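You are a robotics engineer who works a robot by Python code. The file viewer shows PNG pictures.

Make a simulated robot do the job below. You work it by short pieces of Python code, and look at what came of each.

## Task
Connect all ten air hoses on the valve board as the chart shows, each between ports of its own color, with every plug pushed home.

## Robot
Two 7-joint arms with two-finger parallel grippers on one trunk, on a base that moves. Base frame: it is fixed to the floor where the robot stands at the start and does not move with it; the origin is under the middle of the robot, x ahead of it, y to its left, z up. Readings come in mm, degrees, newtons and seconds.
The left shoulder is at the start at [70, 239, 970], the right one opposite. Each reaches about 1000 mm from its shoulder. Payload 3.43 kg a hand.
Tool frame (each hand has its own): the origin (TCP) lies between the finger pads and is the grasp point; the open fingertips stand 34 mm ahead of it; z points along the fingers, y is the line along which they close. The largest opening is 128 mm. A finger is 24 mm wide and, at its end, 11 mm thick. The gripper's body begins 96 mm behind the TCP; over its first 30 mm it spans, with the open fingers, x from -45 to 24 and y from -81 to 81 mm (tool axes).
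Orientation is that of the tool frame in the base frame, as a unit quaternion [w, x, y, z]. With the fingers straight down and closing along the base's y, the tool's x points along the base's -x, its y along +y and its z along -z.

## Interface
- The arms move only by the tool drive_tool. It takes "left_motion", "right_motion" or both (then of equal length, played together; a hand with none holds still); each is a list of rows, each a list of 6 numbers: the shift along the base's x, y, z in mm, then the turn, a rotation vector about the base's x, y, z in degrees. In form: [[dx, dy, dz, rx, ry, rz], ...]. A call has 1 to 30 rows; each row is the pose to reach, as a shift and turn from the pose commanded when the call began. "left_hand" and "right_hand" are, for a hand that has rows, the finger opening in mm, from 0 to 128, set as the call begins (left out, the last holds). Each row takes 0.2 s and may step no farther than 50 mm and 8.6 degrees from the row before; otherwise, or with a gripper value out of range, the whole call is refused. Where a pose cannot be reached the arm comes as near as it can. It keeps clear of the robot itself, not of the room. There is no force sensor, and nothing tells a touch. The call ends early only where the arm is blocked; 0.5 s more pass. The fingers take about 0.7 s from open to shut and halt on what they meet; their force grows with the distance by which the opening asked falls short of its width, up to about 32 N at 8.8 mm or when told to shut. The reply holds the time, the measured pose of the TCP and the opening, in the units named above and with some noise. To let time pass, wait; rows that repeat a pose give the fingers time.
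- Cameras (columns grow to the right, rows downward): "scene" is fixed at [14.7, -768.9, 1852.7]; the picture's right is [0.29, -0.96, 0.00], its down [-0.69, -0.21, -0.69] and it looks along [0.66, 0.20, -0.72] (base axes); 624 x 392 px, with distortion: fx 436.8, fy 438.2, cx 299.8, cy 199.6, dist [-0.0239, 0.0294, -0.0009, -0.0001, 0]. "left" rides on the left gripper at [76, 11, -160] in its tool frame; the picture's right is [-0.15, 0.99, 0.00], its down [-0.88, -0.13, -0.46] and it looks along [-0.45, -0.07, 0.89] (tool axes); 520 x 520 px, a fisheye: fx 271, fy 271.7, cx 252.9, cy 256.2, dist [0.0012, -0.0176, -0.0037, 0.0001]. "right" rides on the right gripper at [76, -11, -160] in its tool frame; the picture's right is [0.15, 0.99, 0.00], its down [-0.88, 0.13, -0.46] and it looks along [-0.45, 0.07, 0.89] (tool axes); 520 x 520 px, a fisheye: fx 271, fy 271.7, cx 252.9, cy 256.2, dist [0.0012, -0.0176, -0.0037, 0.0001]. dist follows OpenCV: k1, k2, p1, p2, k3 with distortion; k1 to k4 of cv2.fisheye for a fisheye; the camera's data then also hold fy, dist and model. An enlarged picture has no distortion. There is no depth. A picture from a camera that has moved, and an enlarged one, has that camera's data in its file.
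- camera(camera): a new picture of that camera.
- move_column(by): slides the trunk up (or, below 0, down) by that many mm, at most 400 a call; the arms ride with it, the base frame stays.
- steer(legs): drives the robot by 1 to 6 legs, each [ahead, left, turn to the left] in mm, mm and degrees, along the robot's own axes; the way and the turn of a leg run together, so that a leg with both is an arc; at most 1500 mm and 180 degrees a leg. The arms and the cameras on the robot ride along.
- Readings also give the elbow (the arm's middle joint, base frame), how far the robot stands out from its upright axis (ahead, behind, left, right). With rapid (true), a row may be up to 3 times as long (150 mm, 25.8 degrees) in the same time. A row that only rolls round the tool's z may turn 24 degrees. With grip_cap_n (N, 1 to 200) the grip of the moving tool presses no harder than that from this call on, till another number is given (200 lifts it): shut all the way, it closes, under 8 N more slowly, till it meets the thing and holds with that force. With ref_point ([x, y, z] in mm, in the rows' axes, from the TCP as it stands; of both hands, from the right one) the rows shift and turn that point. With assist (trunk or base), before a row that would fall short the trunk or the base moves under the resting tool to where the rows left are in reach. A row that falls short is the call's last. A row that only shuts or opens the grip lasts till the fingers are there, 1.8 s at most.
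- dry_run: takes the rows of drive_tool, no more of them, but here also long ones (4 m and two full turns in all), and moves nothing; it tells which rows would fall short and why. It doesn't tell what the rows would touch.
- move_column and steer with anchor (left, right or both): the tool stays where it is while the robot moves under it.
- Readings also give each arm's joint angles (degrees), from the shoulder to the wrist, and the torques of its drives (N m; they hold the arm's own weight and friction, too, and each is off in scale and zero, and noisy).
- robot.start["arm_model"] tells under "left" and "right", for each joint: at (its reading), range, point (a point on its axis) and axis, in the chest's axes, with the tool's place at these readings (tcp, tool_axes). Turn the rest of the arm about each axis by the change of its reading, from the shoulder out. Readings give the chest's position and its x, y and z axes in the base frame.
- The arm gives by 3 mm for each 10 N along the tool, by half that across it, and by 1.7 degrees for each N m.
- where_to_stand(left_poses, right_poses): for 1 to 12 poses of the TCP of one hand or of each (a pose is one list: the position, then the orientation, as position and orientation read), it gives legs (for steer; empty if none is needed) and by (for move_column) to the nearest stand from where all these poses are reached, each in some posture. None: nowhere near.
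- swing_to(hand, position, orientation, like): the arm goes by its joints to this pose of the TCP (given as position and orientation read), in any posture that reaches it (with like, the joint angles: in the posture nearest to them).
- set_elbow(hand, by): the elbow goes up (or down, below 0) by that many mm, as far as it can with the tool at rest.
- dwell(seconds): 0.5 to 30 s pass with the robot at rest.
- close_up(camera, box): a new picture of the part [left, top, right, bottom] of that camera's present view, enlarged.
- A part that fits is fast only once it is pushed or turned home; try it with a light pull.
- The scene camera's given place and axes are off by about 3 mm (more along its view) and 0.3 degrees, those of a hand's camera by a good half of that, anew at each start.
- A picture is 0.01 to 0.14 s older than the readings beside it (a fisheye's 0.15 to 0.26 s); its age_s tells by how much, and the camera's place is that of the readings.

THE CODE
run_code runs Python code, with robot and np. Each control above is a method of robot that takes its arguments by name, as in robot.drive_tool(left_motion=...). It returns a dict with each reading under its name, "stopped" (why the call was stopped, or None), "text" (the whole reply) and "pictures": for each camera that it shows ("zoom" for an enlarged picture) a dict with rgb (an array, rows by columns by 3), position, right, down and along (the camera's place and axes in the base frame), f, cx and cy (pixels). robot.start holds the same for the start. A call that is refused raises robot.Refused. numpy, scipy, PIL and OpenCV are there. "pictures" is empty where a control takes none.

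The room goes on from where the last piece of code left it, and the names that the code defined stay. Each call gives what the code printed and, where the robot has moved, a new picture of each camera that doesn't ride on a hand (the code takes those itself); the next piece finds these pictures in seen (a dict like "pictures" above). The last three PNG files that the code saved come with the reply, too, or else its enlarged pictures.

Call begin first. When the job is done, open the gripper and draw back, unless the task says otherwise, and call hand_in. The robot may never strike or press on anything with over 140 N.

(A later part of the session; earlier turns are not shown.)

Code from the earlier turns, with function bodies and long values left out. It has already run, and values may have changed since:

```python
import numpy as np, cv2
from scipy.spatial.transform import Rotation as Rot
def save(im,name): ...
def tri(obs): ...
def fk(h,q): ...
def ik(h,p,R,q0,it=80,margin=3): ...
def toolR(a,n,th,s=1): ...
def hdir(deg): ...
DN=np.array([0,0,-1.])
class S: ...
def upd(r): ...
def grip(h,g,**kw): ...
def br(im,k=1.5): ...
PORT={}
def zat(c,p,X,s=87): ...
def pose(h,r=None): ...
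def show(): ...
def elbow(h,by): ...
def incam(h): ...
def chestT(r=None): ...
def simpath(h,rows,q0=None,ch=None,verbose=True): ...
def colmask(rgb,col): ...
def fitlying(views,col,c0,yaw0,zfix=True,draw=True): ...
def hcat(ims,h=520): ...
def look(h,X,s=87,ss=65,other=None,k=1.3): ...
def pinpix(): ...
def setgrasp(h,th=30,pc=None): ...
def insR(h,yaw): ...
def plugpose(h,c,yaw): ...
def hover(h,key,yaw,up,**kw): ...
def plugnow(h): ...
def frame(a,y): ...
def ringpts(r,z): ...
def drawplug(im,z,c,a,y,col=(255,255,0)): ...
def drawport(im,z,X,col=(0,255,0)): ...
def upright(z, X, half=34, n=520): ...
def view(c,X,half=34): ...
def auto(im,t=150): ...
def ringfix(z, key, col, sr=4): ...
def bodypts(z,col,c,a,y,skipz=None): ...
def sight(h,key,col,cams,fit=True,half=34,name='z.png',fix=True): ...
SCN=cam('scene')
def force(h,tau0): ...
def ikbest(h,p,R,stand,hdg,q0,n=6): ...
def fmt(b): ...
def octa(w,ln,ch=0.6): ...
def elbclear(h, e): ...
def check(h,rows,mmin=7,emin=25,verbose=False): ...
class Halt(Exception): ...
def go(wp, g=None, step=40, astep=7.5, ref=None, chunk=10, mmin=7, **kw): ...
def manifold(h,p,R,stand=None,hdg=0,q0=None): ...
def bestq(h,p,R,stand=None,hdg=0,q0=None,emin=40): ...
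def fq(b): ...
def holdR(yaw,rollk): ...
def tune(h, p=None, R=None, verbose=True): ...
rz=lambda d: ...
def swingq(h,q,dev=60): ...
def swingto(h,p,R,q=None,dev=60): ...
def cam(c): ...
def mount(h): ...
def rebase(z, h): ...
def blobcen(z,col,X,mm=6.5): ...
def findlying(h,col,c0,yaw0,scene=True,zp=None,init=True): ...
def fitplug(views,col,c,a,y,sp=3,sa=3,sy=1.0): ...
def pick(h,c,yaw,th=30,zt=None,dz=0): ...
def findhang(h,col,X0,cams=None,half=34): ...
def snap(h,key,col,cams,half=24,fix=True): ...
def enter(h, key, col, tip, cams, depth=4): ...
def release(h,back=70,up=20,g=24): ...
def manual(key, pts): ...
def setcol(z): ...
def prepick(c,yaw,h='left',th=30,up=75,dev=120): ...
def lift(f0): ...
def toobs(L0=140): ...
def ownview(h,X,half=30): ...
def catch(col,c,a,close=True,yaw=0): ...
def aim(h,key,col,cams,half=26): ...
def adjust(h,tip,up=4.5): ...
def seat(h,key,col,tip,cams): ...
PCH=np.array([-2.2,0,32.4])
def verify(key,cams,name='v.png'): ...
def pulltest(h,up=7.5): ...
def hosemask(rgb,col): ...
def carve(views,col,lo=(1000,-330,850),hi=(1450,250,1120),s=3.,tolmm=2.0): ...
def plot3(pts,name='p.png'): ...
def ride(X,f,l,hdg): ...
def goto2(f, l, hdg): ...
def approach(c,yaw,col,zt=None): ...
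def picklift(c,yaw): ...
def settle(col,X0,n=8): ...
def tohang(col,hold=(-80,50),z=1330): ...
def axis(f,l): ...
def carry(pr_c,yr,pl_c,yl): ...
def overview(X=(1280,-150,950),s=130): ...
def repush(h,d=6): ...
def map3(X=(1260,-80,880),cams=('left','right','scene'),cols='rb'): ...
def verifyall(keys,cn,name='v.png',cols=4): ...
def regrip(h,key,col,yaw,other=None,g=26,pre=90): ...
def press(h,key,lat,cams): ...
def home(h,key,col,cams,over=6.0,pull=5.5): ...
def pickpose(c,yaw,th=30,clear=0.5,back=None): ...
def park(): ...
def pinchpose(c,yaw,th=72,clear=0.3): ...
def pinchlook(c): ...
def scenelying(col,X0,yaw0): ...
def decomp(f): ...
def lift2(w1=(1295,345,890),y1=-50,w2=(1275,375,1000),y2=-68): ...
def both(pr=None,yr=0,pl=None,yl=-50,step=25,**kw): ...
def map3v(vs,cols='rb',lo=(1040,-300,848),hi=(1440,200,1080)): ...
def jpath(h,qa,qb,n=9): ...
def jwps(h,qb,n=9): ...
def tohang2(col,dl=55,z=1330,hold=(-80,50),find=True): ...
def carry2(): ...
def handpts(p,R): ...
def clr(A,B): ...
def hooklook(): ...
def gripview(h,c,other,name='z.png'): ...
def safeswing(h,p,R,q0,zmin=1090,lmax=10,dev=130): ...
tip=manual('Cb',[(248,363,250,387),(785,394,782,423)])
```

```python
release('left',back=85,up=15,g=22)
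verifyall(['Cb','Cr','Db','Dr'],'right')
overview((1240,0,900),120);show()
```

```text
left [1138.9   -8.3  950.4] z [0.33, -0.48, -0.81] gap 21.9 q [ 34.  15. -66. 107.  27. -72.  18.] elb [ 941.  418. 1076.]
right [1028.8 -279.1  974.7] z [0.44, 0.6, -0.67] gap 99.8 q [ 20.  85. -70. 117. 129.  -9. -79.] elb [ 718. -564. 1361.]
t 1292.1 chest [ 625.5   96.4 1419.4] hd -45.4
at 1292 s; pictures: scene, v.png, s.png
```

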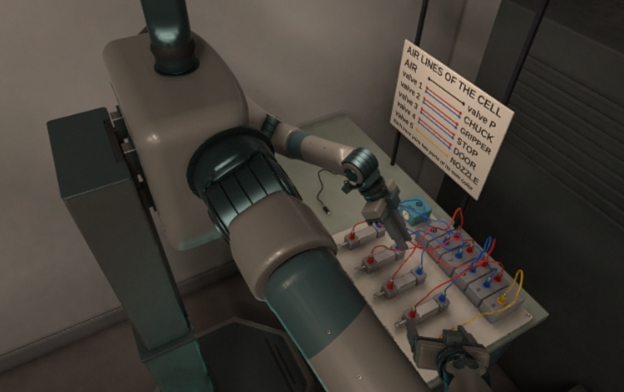

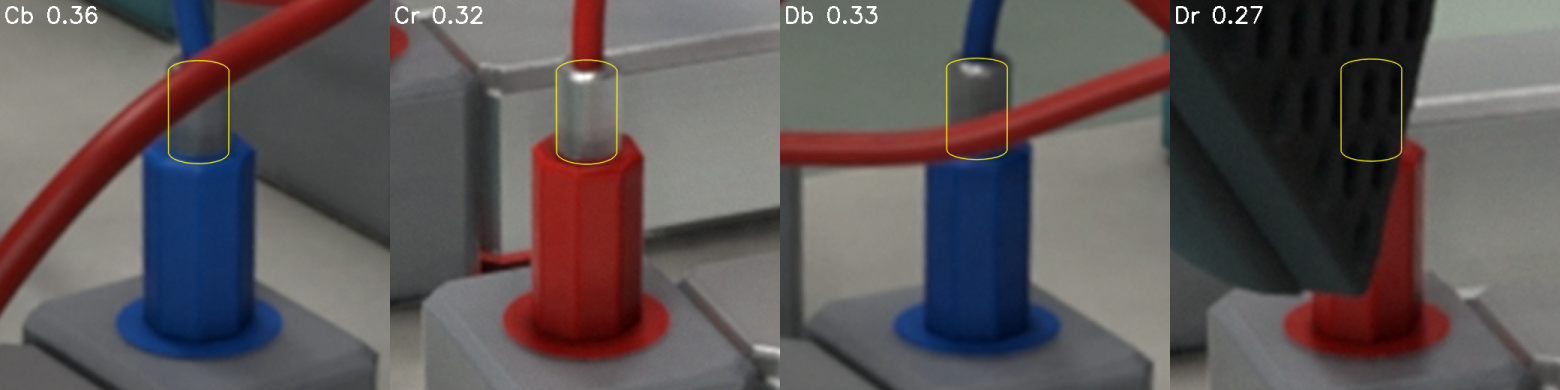

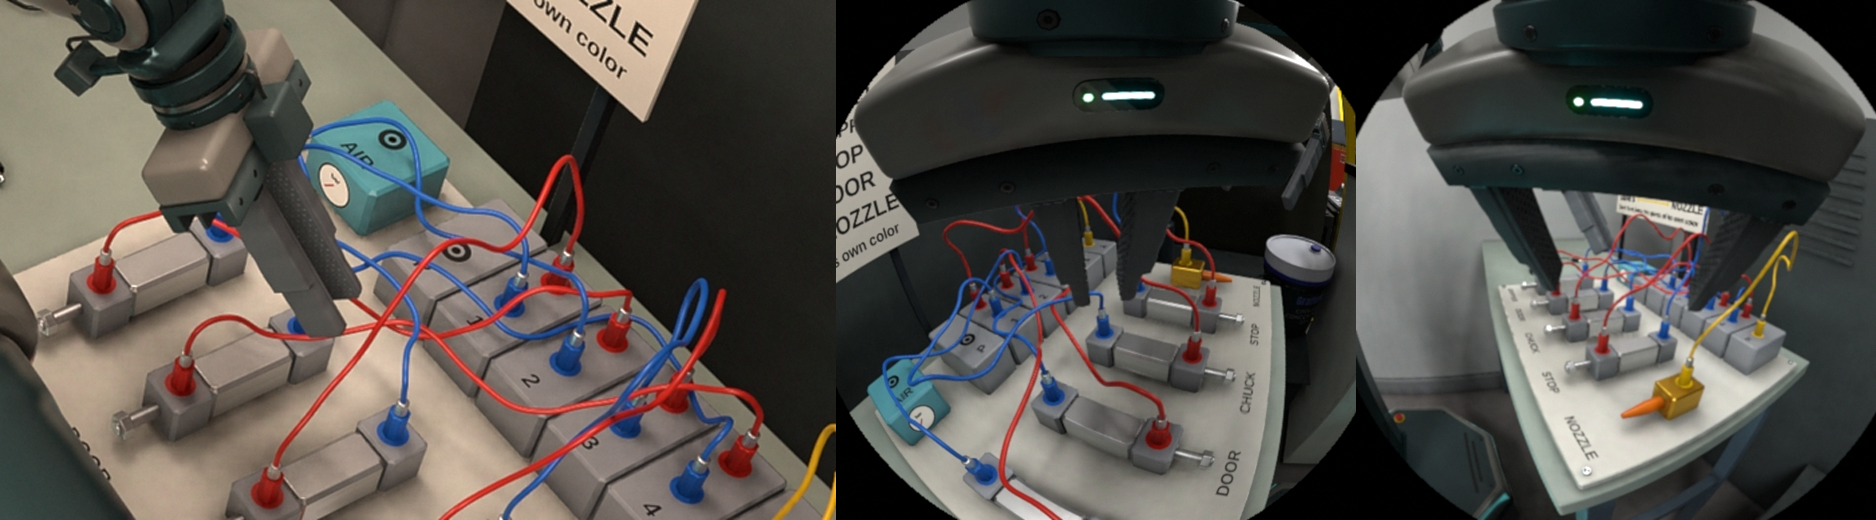

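```python
go({'left':[([1130,10,1030],toolR(DN,hdir(-55),36)),([1220,200,1030],toolR(DN,hdir(-45),40))]},step=30)
elbow('right',-150)
go({'right':[([1060,-290,1100],toolR(DN,hdir(48),50)),([1200,-300,1200],toolR(DN,hdir(55),48))]},mmin=5)
X=np.array([1290,60,880.])
vs=[zat('right',cam('right'),X,150),zat('left',cam('left'),X,220),zat('scene',SCN,X,90)]
pts=map3v(vs,'b',lo=(1170,-60,846),hi=(1400,200,1000))
save(hcat([br(v['rgb'][::-1,::-1],1.3) for v in vs[:2]]+[br(vs[2]['rgb'])]),'s.png');show()
pp,Rp=pickpose([1095,290],-90);print(fq(bestq('left',pp,Rp,q0=[4,13,-4,94,73,-90,98])),fq(bestq('left',pp+[0,15,90],Rp,q0=[4,13,-4,94,73,-90,98])))
```

```text
left [1222.4  199.6 1029. ] z [0.45, -0.46, -0.76] gap 21.9 q [ 36.  38. -52. 116.  43. -66.  15.] elb [ 919.  578. 1143.]
right [1201.1 -298.7 1201.2] z [0.42, 0.61, -0.67] gap 99.8 q [ 23.  66. -12. 107.  99. -68. -35.] elb [ 782. -530. 1269.]
t 1301.1 chest [ 624.8   97.9 1420.2] hd -45.4
m=26 q=[  7.  19.   0.  71.  79. -89.  77.] elb=[ 774.  477. 1022.] m=26 q=[  4.  26.  -2.  87.  86. -89.  91.] elb=[ 758.  527. 1040.]
at 1301 s; pictures: scene, p.png, s.png
```

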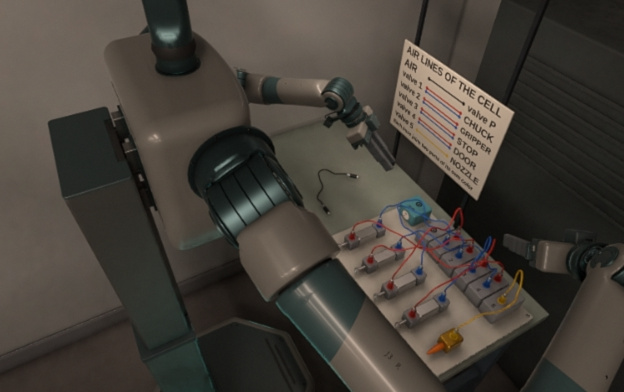

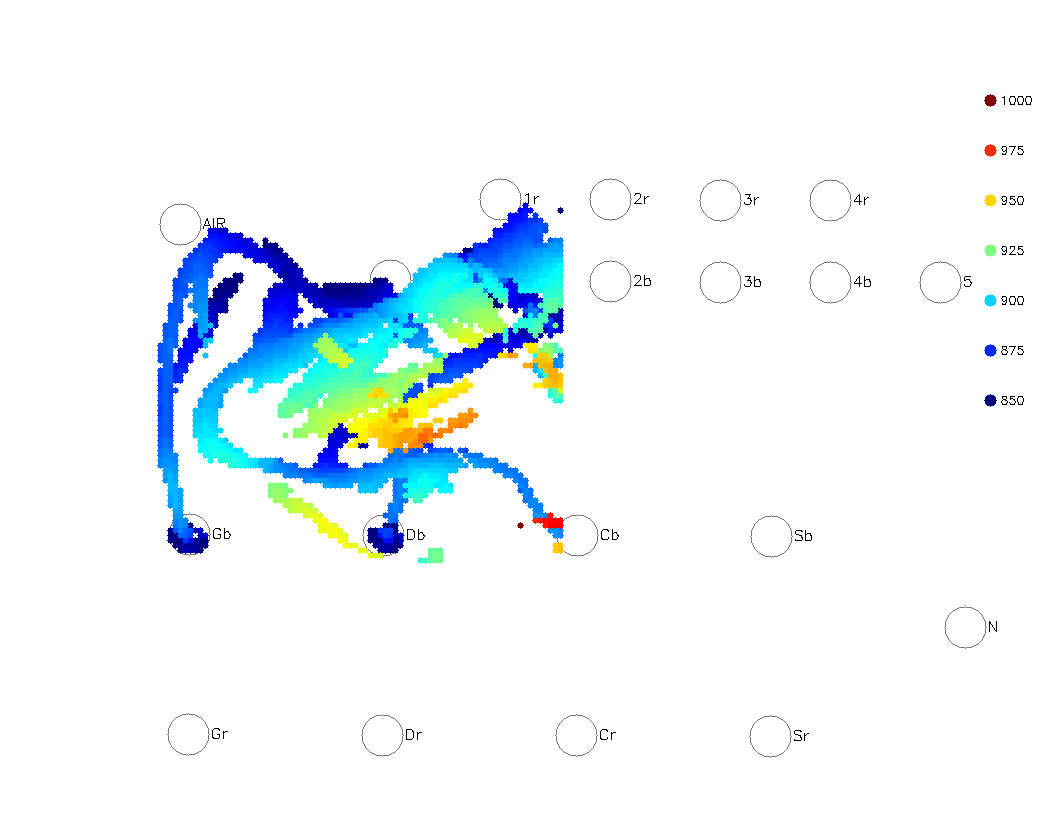

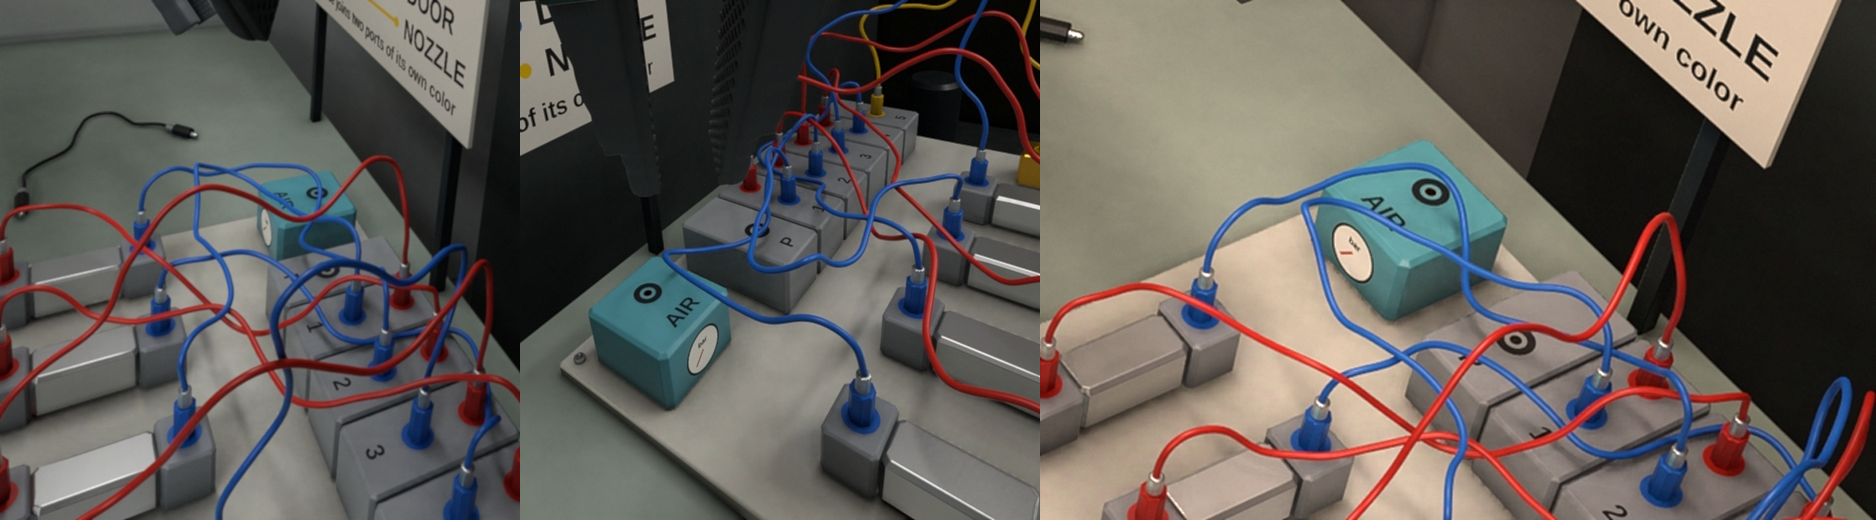

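```python
c,yaw=scenelying('k',[1095,290],-90)
S.c=c;S.yaw=yaw
z=cam('scene');save(z['rgb'],'s.png')
import dis
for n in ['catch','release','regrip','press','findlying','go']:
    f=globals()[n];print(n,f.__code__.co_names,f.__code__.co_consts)
```

```text
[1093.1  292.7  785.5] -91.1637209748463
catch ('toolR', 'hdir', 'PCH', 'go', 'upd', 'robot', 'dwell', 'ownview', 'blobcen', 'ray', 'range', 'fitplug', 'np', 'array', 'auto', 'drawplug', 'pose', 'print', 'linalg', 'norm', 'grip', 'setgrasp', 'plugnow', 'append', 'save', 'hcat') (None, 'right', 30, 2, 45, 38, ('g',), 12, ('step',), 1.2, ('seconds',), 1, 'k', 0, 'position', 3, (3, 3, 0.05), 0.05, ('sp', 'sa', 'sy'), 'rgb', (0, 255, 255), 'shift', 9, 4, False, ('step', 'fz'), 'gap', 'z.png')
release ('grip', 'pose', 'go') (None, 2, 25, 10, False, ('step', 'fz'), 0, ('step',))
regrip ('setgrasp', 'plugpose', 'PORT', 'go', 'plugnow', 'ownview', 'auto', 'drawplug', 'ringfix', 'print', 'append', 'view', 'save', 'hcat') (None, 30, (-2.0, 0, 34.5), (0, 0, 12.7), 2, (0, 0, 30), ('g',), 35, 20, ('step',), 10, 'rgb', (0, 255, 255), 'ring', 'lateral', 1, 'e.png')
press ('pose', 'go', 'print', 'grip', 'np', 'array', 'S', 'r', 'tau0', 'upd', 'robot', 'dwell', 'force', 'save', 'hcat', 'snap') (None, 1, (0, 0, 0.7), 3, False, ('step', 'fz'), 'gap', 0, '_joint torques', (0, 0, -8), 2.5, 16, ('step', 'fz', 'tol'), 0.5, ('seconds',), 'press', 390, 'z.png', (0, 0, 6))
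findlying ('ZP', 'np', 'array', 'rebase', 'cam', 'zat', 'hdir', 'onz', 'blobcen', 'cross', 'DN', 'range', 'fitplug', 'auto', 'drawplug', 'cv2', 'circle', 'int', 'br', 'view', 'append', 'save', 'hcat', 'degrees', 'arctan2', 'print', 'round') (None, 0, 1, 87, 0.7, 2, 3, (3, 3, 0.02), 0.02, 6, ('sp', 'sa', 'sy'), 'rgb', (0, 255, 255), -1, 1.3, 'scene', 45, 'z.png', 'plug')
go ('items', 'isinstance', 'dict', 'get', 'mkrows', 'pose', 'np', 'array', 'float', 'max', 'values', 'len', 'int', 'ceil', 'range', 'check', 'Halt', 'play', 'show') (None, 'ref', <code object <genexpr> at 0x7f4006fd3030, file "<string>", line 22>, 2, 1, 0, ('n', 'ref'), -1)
at 1301 s; pictures: v.png, s.png
```

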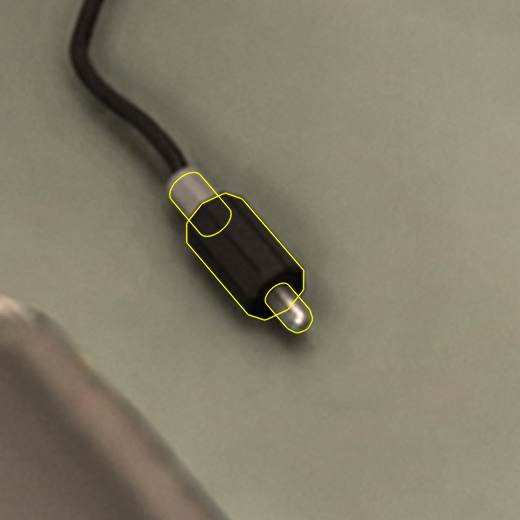

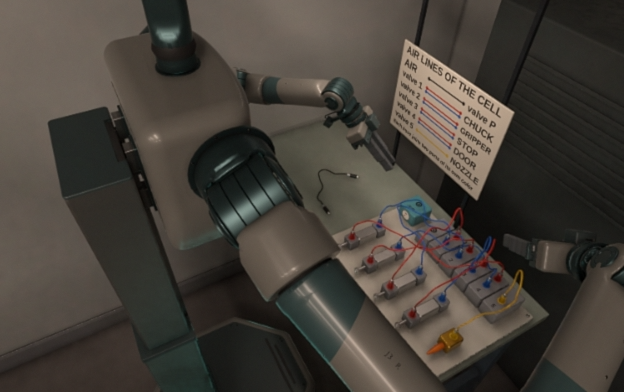

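```python
pp,R=pickpose(c,yaw,30,clear=0.0);print(pp)
cc,C=chestT();p1=pp+[0,15,90]
q,ok=ik('left',C.T@(p1-cc),C.T@R,np.array([4,13,-4,94,73,-90,98.]));print(q.round(),ok,np.array(S.r['left_joint angles']).round())
qa=np.array(S.r['left_joint angles'],float)
for s in np.linspace(0,1,9):
    t,Rr,P,A=fk('left',(1-s)*qa+s*q);print((C@t+cc).round(), (C@Rr[:,2]).round(2))
```

```text
[1093.7  319.3  805.9]
[  5.  23.   3.  86.  82. -96.  90.] True [ 36.  38. -52. 116.  43. -66.  15.]
[1219.  202. 1033.] [ 0.5 -0.5 -0.8]
[1221.  219. 1014.] [ 0.4 -0.5 -0.8]
[1216.  236.  994.] [ 0.3 -0.5 -0.8]
[1206.  252.  974.] [ 0.2 -0.5 -0.8]
[1191.  269.  955.] [ 0.1 -0.6 -0.8]
[1172.  285.  937.] [ 0.1 -0.6 -0.8]
[1149.  301.  921.] [ 0.  -0.7 -0.7]
[1123.  317.  907.] [-0.  -0.8 -0.6]
[1094.  334.  896.] [-0.  -0.9 -0.5]
at 1301 s; pictures: none, as the robot has not moved
```

```python
grip('left',24)
swingto('left',p1,R,q,dev=130)
r=findlying('left','k',c,yaw);print(r);show()
```

```text
plug [1091.2  289.7  785.5] -91.4
(array([1091.2,  289.7,  785.5]), np.float64(-91.39916257547095))
left [1093.4  335.9  896.4] z [-0.02, -0.87, -0.5] gap 23.7 q [  4.  23.   2.  87.  83. -95.  90.] elb [ 758.  510. 1032.]
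right [1201.3 -300.4 1199.6] z [0.42, 0.61, -0.67] gap 99.8 q [ 23.  66. -12. 107.  99. -68. -36.] elb [ 785. -531. 1269.]
t 1304.6 chest [ 624.8   99.1 1420.7] hd -45.4
at 1305 s; pictures: scene, z.png
```

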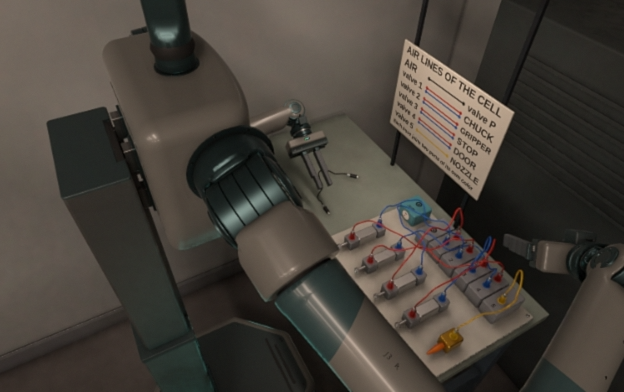

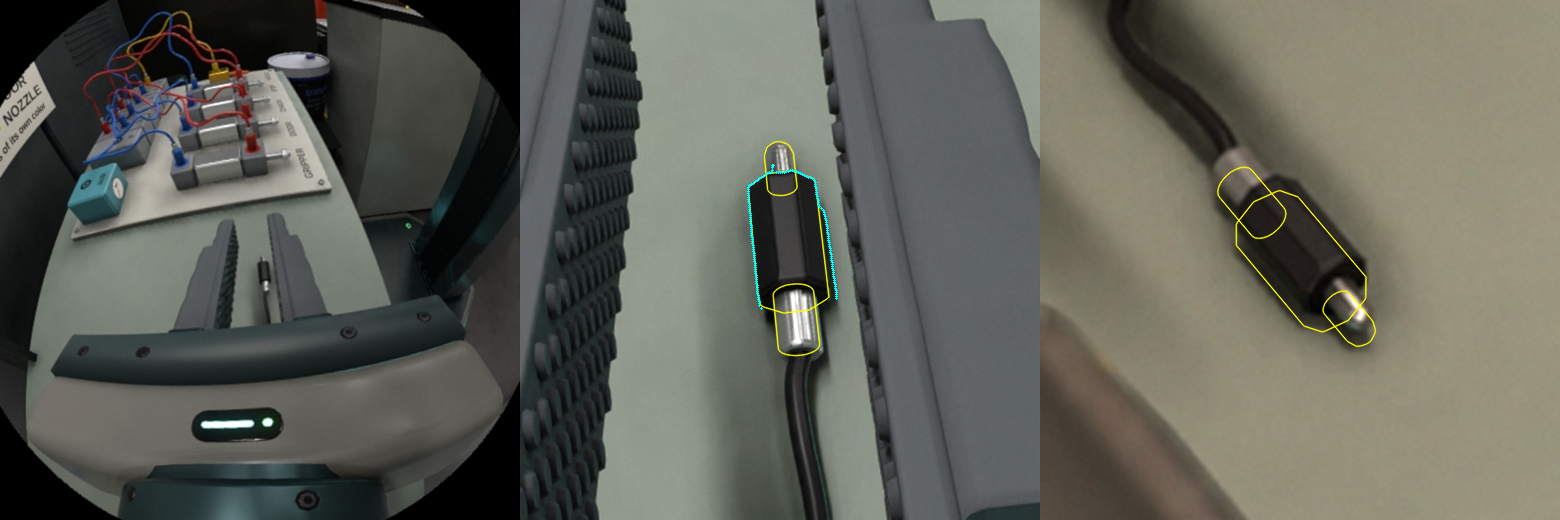

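```python
c=np.array([1091.0,291.5,785.5]);yaw=-91.4
z=pick('left',c,yaw);save(auto(z['rgb']),'z.png');show()
```

```text
gap 11.7 pc [-4.3 -0.  33.3]
left [1091.6  316.8  825.6] z [-0.02, -0.86, -0.5] gap 11.7 q [  6.  20.  -1.  75.  80. -90.  80.] elb [ 767.  488. 1026.]
right [1201.2 -300.7 1199.7] z [0.42, 0.61, -0.67] gap 99.8 q [ 23.  66. -12. 107.  99. -68. -36.] elb [ 785. -531. 1269.]
t 1308.2 chest [ 624.7   99.1 1419.4] hd -45.4
at 1308 s; pictures: scene, z.png
```

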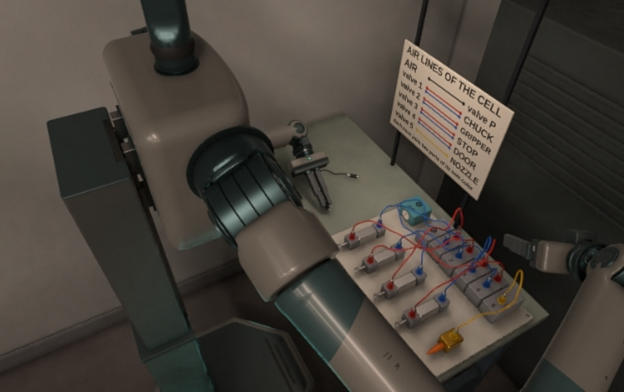

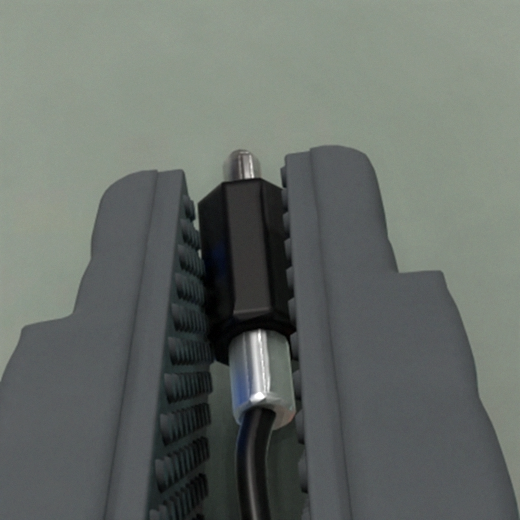

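```python
p,R=pose('left')
go({'left':[(np.array([1092,325,880.]),R),(np.array([1110,370,990.]),holdR(-86,10)),(np.array([1200,340,1085.]),holdR(-88,20)),(np.array([1268,310,1205.]),holdR(-90,20))]},step=25)
upd(robot.dwell(seconds=1.5));show()
v=view('scene',np.array([1270,330,1050.]),220);save(auto(v['rgb']),'v.png')
```

```text
left [1268.2  310.8 1206.4] z [0.17, -0.87, -0.47] gap 11.7 q [ 35.  25.   0.  96.  86. -98. 109.] elb [ 949.  518. 1120.]
right [1201.3 -300.4 1199.8] z [0.42, 0.61, -0.67] gap 99.8 q [ 23.  66. -12. 107.  99. -68. -35.] elb [ 783. -531. 1269.]
t 1315.3 chest [ 626.5   98.4 1419. ] hd -45.4
at 1316 s; pictures: scene, v.png
```

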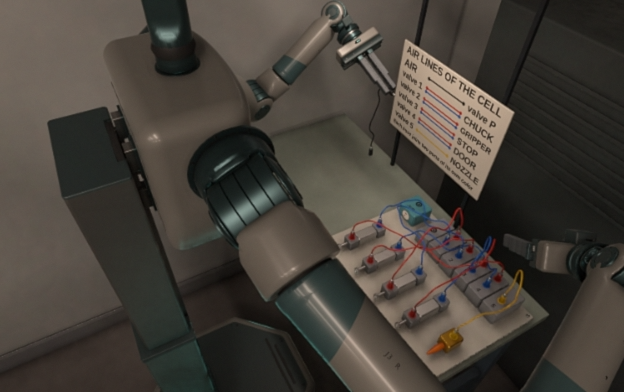

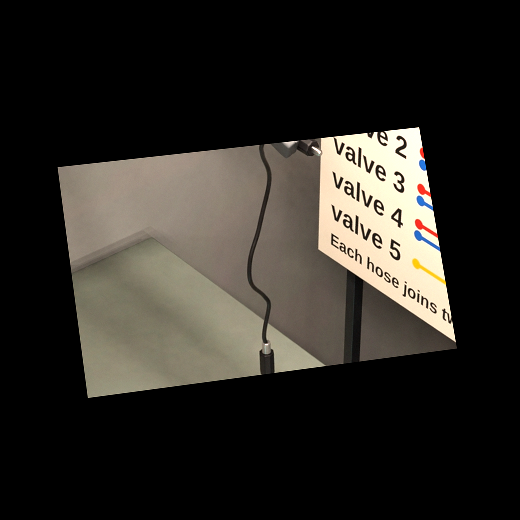

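```python
go({'left':[(np.array([1268,290,1260.]),holdR(-90,20)),(np.array([1270,130,1260.]),holdR(-90,20))]},step=20)
grip('right',38)
safeswing('right',[1235,-180,1180],toolR(DN,hdir(12),52),[42,60,-55,125,35,-65,55])
show();print(clr(pose('left'),pose('right')))
```

```text
left [1271.7  129.5 1259.2] z [0.17, -0.87, -0.47] gap 11.7 q [ 43.  14. -15. 102.  76. -89. 126.] elb [ 999.  433. 1135.]
right [1234.3 -180.5 1181. ] z [0.77, 0.16, -0.62] gap 38.4 q [ 44.  59. -51. 132.  32. -70.  54.] elb [ 868. -494. 1264.]
t 1325.9 chest [ 627.5   98.6 1420.1] hd -45.4
231.52698044337302
at 1326 s; pictures: scene
```

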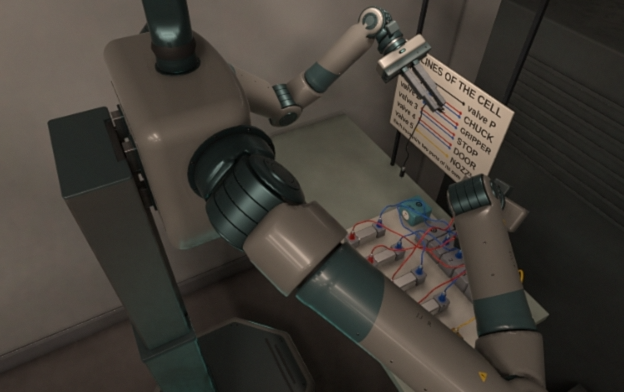

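```python
setgrasp('right',30,PCH);print(PCH)
cc,C=chestT()
q0=np.array(S.r['right_joint angles'],float)
for tgt,yw in [((1277,170,960),10),((1277,140,960),10),((1277,140,960),20),(PORT['P']+[0,0,30],0),(PORT['P']+[0,0,12],0),(PORT['P']+[0,0,12],-10),(PORT['P']+[0,0,12],15)]:
    p,R=plugpose('right',np.array(tgt,float),yw)
    q,ok=ik('right',C.T@(p-cc),C.T@R,q0);print(tgt,yw,p.round(),q.round(),ok)
go({'right':[(np.array([1200,-30,1125.]),toolR(DN,hdir(12),46)),(np.array([1178,100,1055.]),toolR(DN,hdir(12),38))]},step=25)
show();print(clr(pose('left'),pose('right')))
z=cam('right');save(z['rgb'],'r.png')
```

```text
[-2.2  0.  32.4]
(1277, 170, 960) 10 [1259.  167.  987.] [ 47.   7. -68.  92.  21. -88.  59.] True
(1277, 140, 960) 10 [1259.  137.  987.] [ 47.  10. -67.  96.  22. -88.  58.] True
(1277, 140, 960) 20 [1260.  134.  987.] [ 48.  13. -68.  97.  27. -82.  50.] True
[1309.6   24.9  872.4] 0 [1291.   25.  899.] [ 41.  18. -64.  88.  18. -77.  60.] True
[1309.6   24.9  854.4] 0 [1291.   25.  881.] [ 40.  18. -65.  86.  17. -74.  60.] True
[1309.6   24.9  854.4] -10 [1292.   28.  881.] [ 39.  14. -63.  84.  13. -80.  68.] True
[1309.6   24.9  854.4] 15 [1292.   20.  881.] [ 41.  22. -67.  87.  25. -66.  46.] True
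left [1271.9  130.5 1258.3] z [0.17, -0.87, -0.47] gap 11.7 q [ 43.  14. -15. 102.  76. -89. 126.] elb [ 999.  433. 1135.]
right [1177.5   98.4 1054.4] z [0.61, 0.12, -0.78] gap 38.4 q [ 44.  18. -69. 122.  15. -99.  64.] elb [ 986. -248. 1128.]
t 1330.2 chest [ 627.1  101.3 1419.1] hd -45.4
114.17354386032102
at 1330 s; pictures: scene, r.png
```

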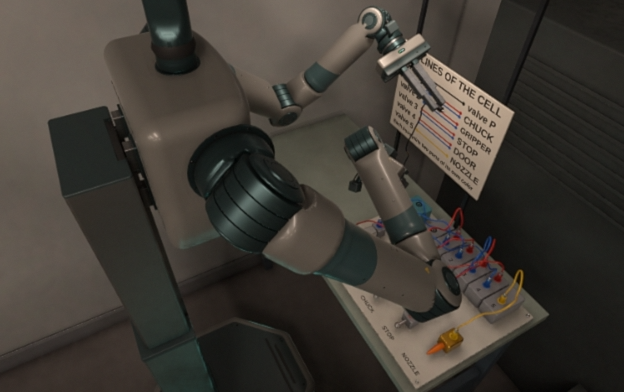

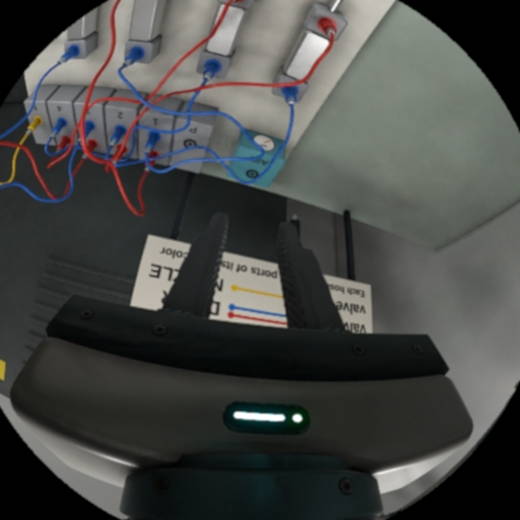

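```python
go({'right':[(np.array([1178,145,1035.]),toolR(DN,hdir(12),35))]},step=20)
upd(robot.dwell(seconds=1.0));show();print(clr(pose('left'),pose('right')))
X=np.array([1277,170,958.])
v1=view('right',X,45);v2=view('scene',X,45);S.hv=[v1,v2]
save(hcat([auto(v1['rgb']),auto(v2['rgb'])]),'v.png')
```

```text
left [1272.   130.6 1258.1] z [0.17, -0.87, -0.46] gap 11.7 q [ 43.  14. -15. 102.  76. -89. 126.] elb [ 999.  433. 1135.]
right [1175.6  144.8 1033. ] z [0.56, 0.12, -0.82] gap 38.4 q [  44.   12.  -70.  115.   16. -100.   64.] elb [ 995. -200. 1122.]
t 1333.0 chest [ 626.9  100.3 1418.5] hd -45.4
108.12603820579244
at 1333 s; pictures: scene, v.png
```

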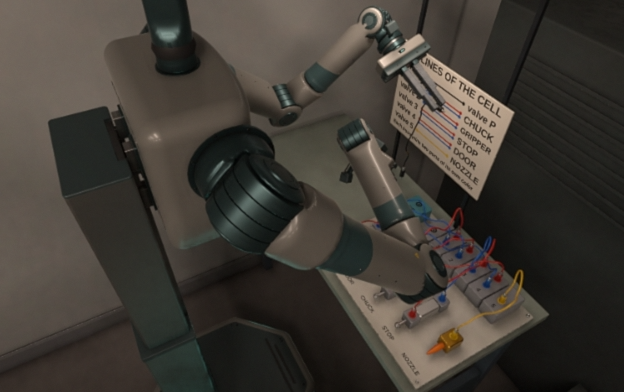

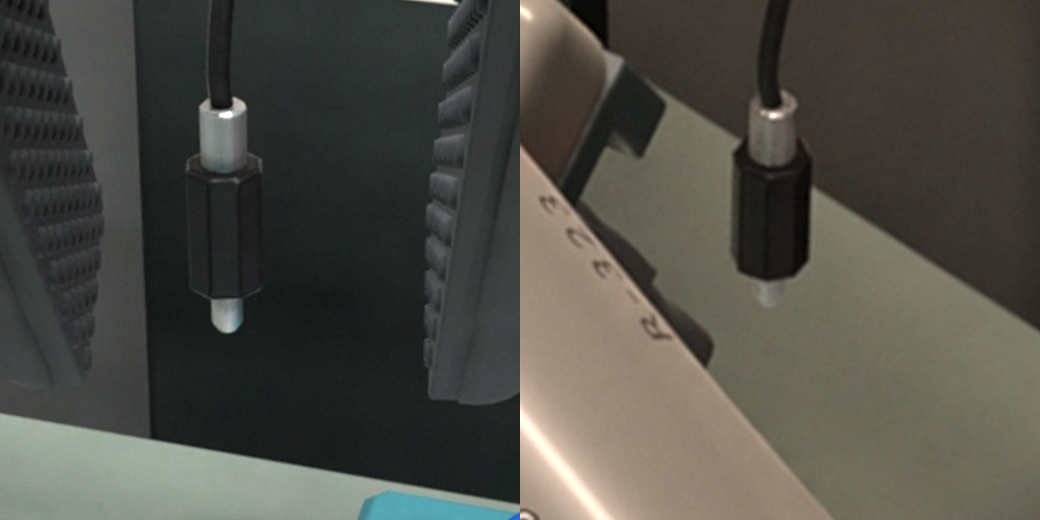

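```python
c,e=tri([(v1,(224.5,229)),(v2,(251,208))]);top,e2=tri([(v1,(223,106)),(v2,(253,101))]);tp,e3=tri([(v1,(227,320)),(v2,(248,294))])
a=(tp-top)/np.linalg.norm(tp-top);print(c,e,top,e2,tp,e3,a,np.linalg.norm(tp-top))
y=np.cross(a,hdir(10));y/=np.linalg.norm(y)
ims=[]
for v in (v1,v2):
    im=auto(v['rgb']);drawplug(im,v,c,a,y);ims.append(im)
save(hcat(ims),'v.png');S.c=c;S.a=a
```

```text
[1284.2  178.8  959.1] [0.61, 0.61] [1285.1  179.1  983. ] [0.58, 0.58] [1282.4  177.9  940.9] [0.48, 0.48] [-0.1 -0.  -1. ] 42.17462757020704
at 1333 s; pictures: v.png
```

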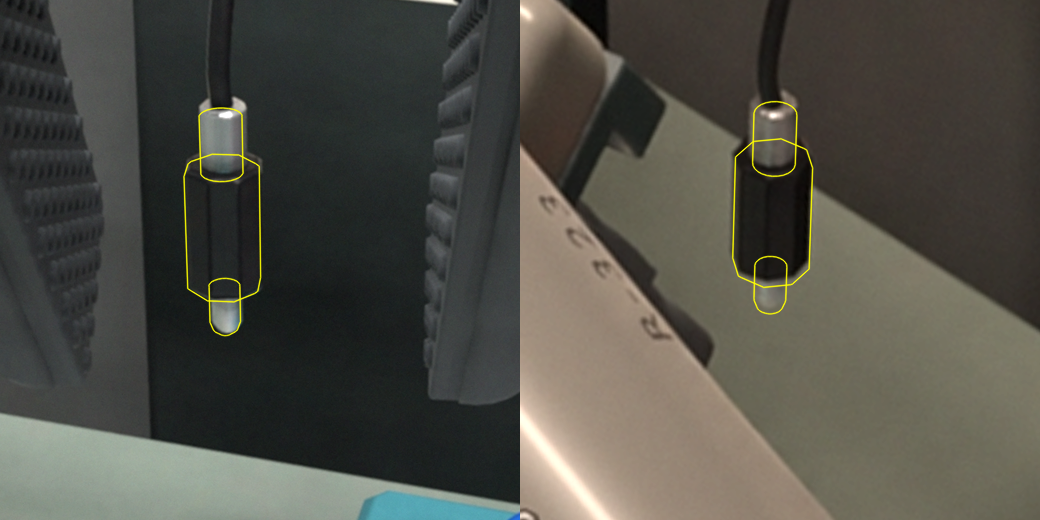

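```python
c=c+[0,0,0.7]
r=catch('k',c,a,close=False,yaw=12);show();print(clr(pose('left'),pose('right')))
v1=view('right',c,40);v2=view('scene',c,45)
cn,an,yn=plugnow('right');print(cn,an)
ims=[]
for v in (v1,v2):
    im=auto(v['rgb']);drawplug(im,v,cn,an,yn);ims.append(im)
save(hcat(ims),'v.png')
```

```text
shift [ 0.  -0.2  0.3]
left [1272.   130.9 1258.1] z [0.17, -0.87, -0.46] gap 11.7 q [ 43.  14. -15. 103.  76. -89. 126.] elb [ 999.  433. 1135.]
right [1268.4  176.5  986.7] z [0.43, 0.08, -0.9] gap 38.4 q [ 49.   4. -67.  88.  25. -89.  55.] elb [1022. -145. 1149.]
t 1337.5 chest [ 628.   100.5 1419. ] hd -45.4
36.33694619478479
[1284.2  178.9  959.6] [-0.1 -0.  -1. ]
at 1338 s; pictures: scene, z.png, v.png
```

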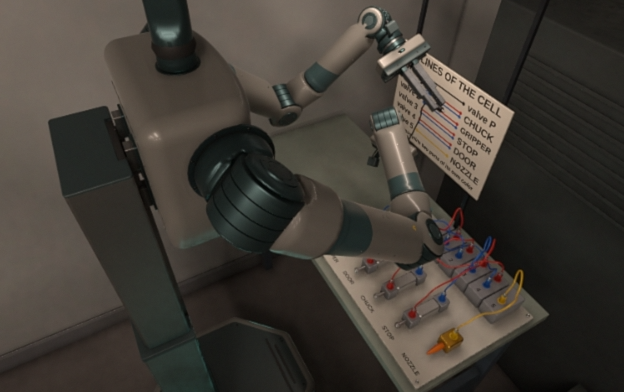

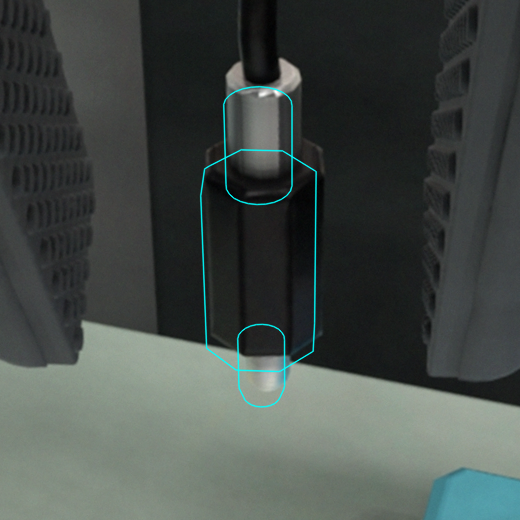

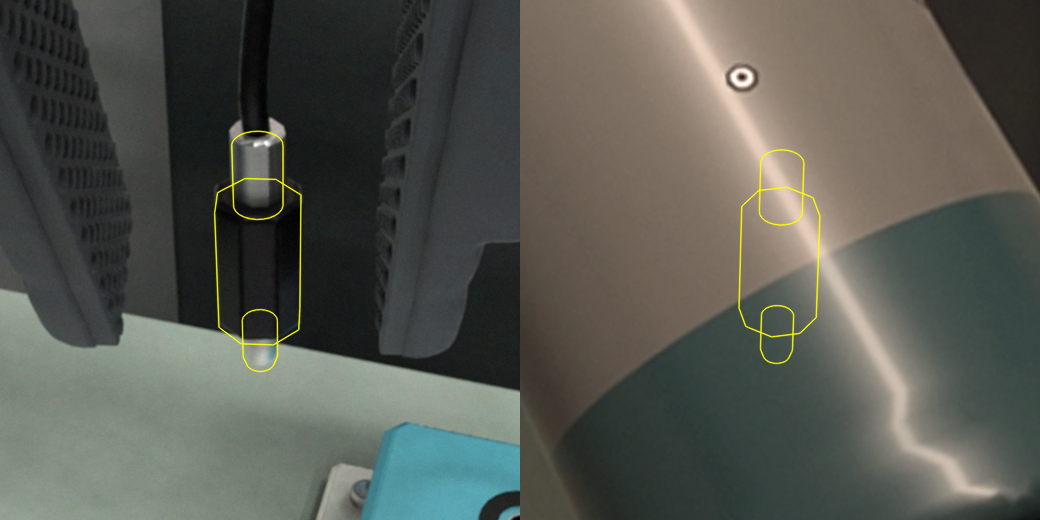

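```python
p,R=pose('right');go({'right':[(p+[0,0,1.0],R)]},step=3,fz=False)
grip('right',0);setgrasp('right',30,PCH);show()
v1=ownview('right');cn,an,yn=plugnow('right');im=auto(v1['rgb']);drawplug(im,v1,cn,an,yn)
v2=view('left',cn,45);im2=auto(v2['rgb']);drawplug(im2,v2,cn,an,yn)
save(hcat([im,im2]),'v.png')
```

```text
left [1272.   130.9 1258.1] z [0.17, -0.87, -0.46] gap 11.7 q [ 43.  14. -15. 103.  76. -89. 126.] elb [ 999.  433. 1135.]
right [1268.3  176.1  988.5] z [0.43, 0.08, -0.9] gap 11.8 q [ 49.   5. -67.  88.  25. -89.  54.] elb [1020. -148. 1146.]
t 1338.8 chest [ 628.1  100.4 1419. ] hd -45.4
Traceback (most recent call last):
  File "code281", line 3, in <module>
    v1=ownview('right');cn,an,yn=plugnow('right');im=auto(v1['rgb']);drawplug(im,v1,cn,an,yn)
TypeError: ownview() missing 1 required positional argument: 'X'
at 1339 s; pictures: scene
```

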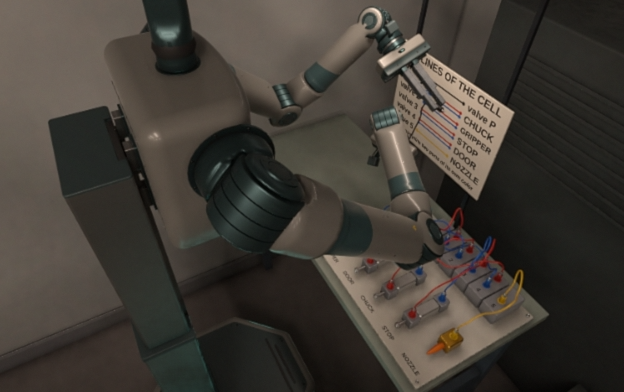

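```python
cn,an,yn=plugnow('right');v1=ownview('right',cn);im=auto(v1['rgb']);drawplug(im,v1,cn,an,yn)
save(im,'v.png')
print(S.pc)
```

```text
{'left': array([-4.3, -0. , 33.3]), 'right': array([-2.2,  0. , 32.4])}
at 1339 s; pictures: v.png
```

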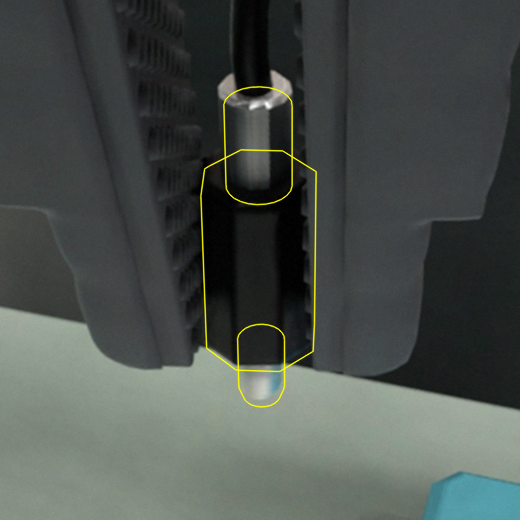

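```python
from scipy.spatial.transform import Slerp
def interp(A,B,s):
    return (A[0]*(1-s)+B[0]*s, Slerp([0,1],Rot.from_matrix([A[1],B[1]]))(s).as_matrix())
def sleeve(h,P):
    p,R=P;ax=np.array([-np.sin(np.radians(30))*-1,0,np.cos(np.radians(30))])
    return p+R@S.pc[h]
cl,al,yl=plugnow('left');Rl=pose('left')[1];axl=Rl.T@al;cr,ar,yr=plugnow('right');axr=pose('right')[1].T@ar;print(axl,axr)
L0=pose('left');R0=pose('right')
L3=plugpose('left',np.array([1305,205,985.]),-60)
L1=(np.array([1272,195,1235.]),L0[1])
Lm=interp(L1,L3,0.5);L2=(Lm[0]+[-10,35,20],Lm[1])
R1=plugpose('right',np.array([1284,115,965.]),8);R2=plugpose('right',np.array([1290,55,965.]),0);R3=plugpose('right',np.array([1295,35,960.]),0)
cc,C=chestT();ql=np.array(S.r['left_joint angles'],float);qr=np.array(S.r['right_joint angles'],float)
Ls=[L0,L1,L2,L3];Rs=[R0,R1,R2,R3]
for i in range(3):
    for s in (0.25,0.5,0.75,1):
        A=interp(Ls[i],Ls[i+1],s);B=interp(Rs[i],Rs[i+1],s)
        ql,ok=ik('left',C.T@(A[0]-cc),C.T@A[1],ql);qr,ok2=ik('right',C.T@(B[0]-cc),C.T@B[1],qr)
        sl=A[0]+A[1]@(S.pc['left']-24*axl);sr=B[0]+B[1]@(S.pc['right']-24*axr)
        hp,hr=handpts(*A)
        print(i,s,'clr',round(clr(A,B)),'span',round(np.linalg.norm(sl-sr)),'maxF',round((hp[:,0]+hr).max()),ql.round(),ok,ok2)
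```

```text
[ 0.5 -0.   0.9] [0.5 0.  0.9]
0 0.25 clr 55 span 250 maxF 1340 [ 43.  15. -14. 102.  77. -89. 125.] True True
0 0.5 clr 56 span 242 maxF 1340 [ 42.  17. -13. 102.  78. -90. 123.] True True
0 0.75 clr 62 span 239 maxF 1341 [ 41.  18. -12. 101.  79. -90. 122.] True True
0 1 clr 76 span 240 maxF 1341 [ 40.  19. -11. 101.  80. -90. 120.] True True
1 0.25 clr 72 span 231 maxF 1344 [ 42.  21. -14.  96.  83. -93. 100.] True True
1 0.5 clr 63 span 226 maxF 1340 [ 43.  23. -17.  93.  83. -95.  80.] True True
1 0.75 clr 66 span 227 maxF 1337 [ 44.  24. -20.  91.  82. -97.  62.] True True
1 1 clr 79 span 232 maxF 1341 [ 45.  26. -24.  91.  79. -98.  44.] True True
2 0.25 clr 78 span 212 maxF 1342 [ 44.  26. -28.  91.  74. -95.  27.] True True
2 0.5 clr 87 span 195 maxF 1339 [ 44.  26. -33.  91.  69. -91.  11.] True True
2 0.75 clr 87 span 182 maxF 1348 [ 42.  27. -37.  93.  63. -86.  -5.] True True
2 1 clr 82 span 172 maxF 1351 [ 41.  28. -41.  93.  56. -79. -19.] True True
at 1339 s; pictures: none, as the robot has not moved
```

```python
for A,B in zip(Ls[1:],Rs[1:]):
    go({'left':[A],'right':[B]},step=20)
show()
ql_=cam('left');qr_=cam('right')
save(hcat([br(ql_['rgb'][::-1,::-1],1.3),br(qr_['rgb'][::-1,::-1],1.3)]),'s.png')
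v1=view('right',PORT['P']+[0,0,20],75);v2=view('left',PORT['P']+[0,0,20],75)
save(hcat([auto(v1['rgb']),auto(v2['rgb'])]),'v.png')
```

```text
left [1297.1  223.  1011. ] z [0.25, -0.43, -0.87] gap 11.7 q [ 41.  28. -42.  93.  57. -78. -19.] elb [ 968.  521. 1143.]
right [1278.5   34.9  986.4] z [0.5, -0.0, -0.87] gap 11.8 q [ 45.  19. -63. 100.  22. -90.  62.] elb [ 992. -255. 1137.]
t 1346.9 chest [ 627.7  100.1 1418.7] hd -45.4
at 1347 s; pictures: scene, s.png, v.png
```

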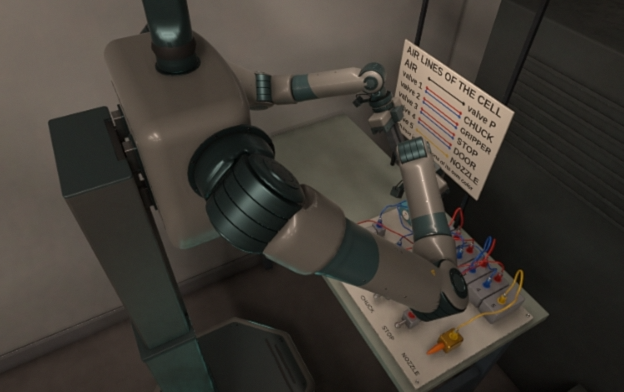

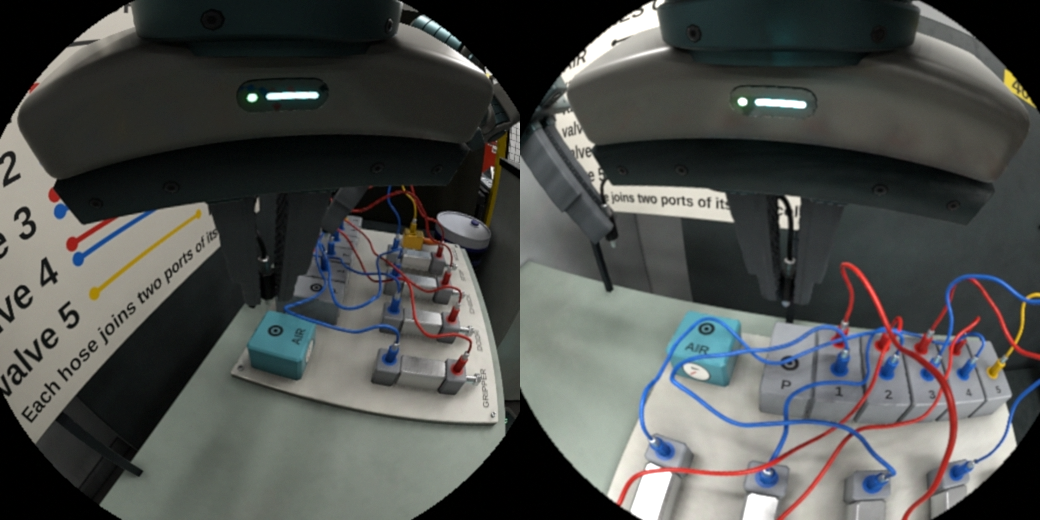

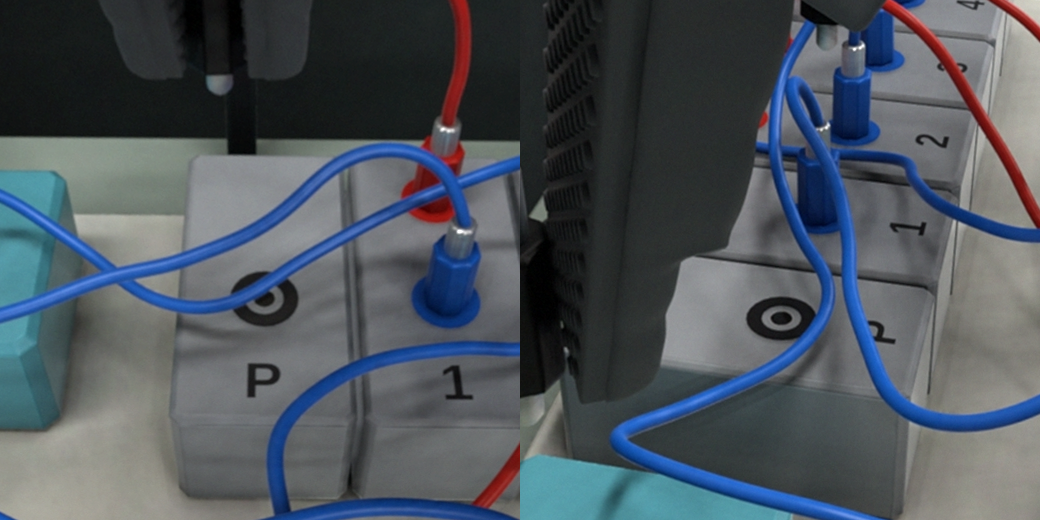

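```python
print(PORT['P'],PORT['AIR'],PORT['1b'],PORT['1r'])
X=np.array([1300,60,875.])
va=view('right',X,120);vb=view('left',X,120)
def trace(v,pts): return pts
ia=auto(va['rgb']);ib=auto(vb['rgb'])
save(cv2.resize(hcat([ia,ib]),None,fx=1.5,fy=1.5),'v.png')
g=carve([v1,v2],'b',lo=(1260,-30,848),hi=(1350,110,930),s=1.5,tolmm=1.0)
for L in range(-20,100,10):
    m=g[np.abs(g[:,1]-L)<1.0]
    if len(m):
        from scipy.cluster.hierarchy import fclusterdata
        k=fclusterdata(m,3.5,criterion='distance') if len(m)>1 else np.array([1])
        print(L,[tuple(m[k==i].mean(0)[[0,2]].round().astype(int).tolist()) for i in np.unique(k)])
```

```text
[1309.6   24.9  842.4] [1337.9  129.8  842.3] [1309.4  -30.2  842.3] [1350.3  -30.3  842.4]
-20 [(1302, 856), (1277, 866), (1290, 878), (1284, 904), (1290, 916), (1302, 899), (1318, 895), (1317, 881)]
-10 [(1273, 868), (1317, 900), (1302, 893), (1293, 921), (1284, 929)]
0 [(1267, 871), (1313, 901), (1291, 925), (1302, 884), (1281, 916)]
10 [(1260, 875), (1298, 880), (1299, 907)]
20 [(1297, 872), (1278, 897), (1298, 896)]
30 [(1292, 868), (1270, 897), (1298, 886), (1283, 904), (1281, 911)]
40 [(1265, 901), (1273, 910), (1293, 886), (1291, 865)]
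50 [(1267, 909), (1293, 881), (1286, 890), (1292, 865)]
60 [(1265, 915), (1293, 872)]
70 [(1268, 927), (1285, 900), (1298, 868)]
80 [(1285, 912), (1320, 854), (1277, 886), (1294, 870), (1287, 880)]
90 [(1328, 855)]
at 1347 s; pictures: v.png
```

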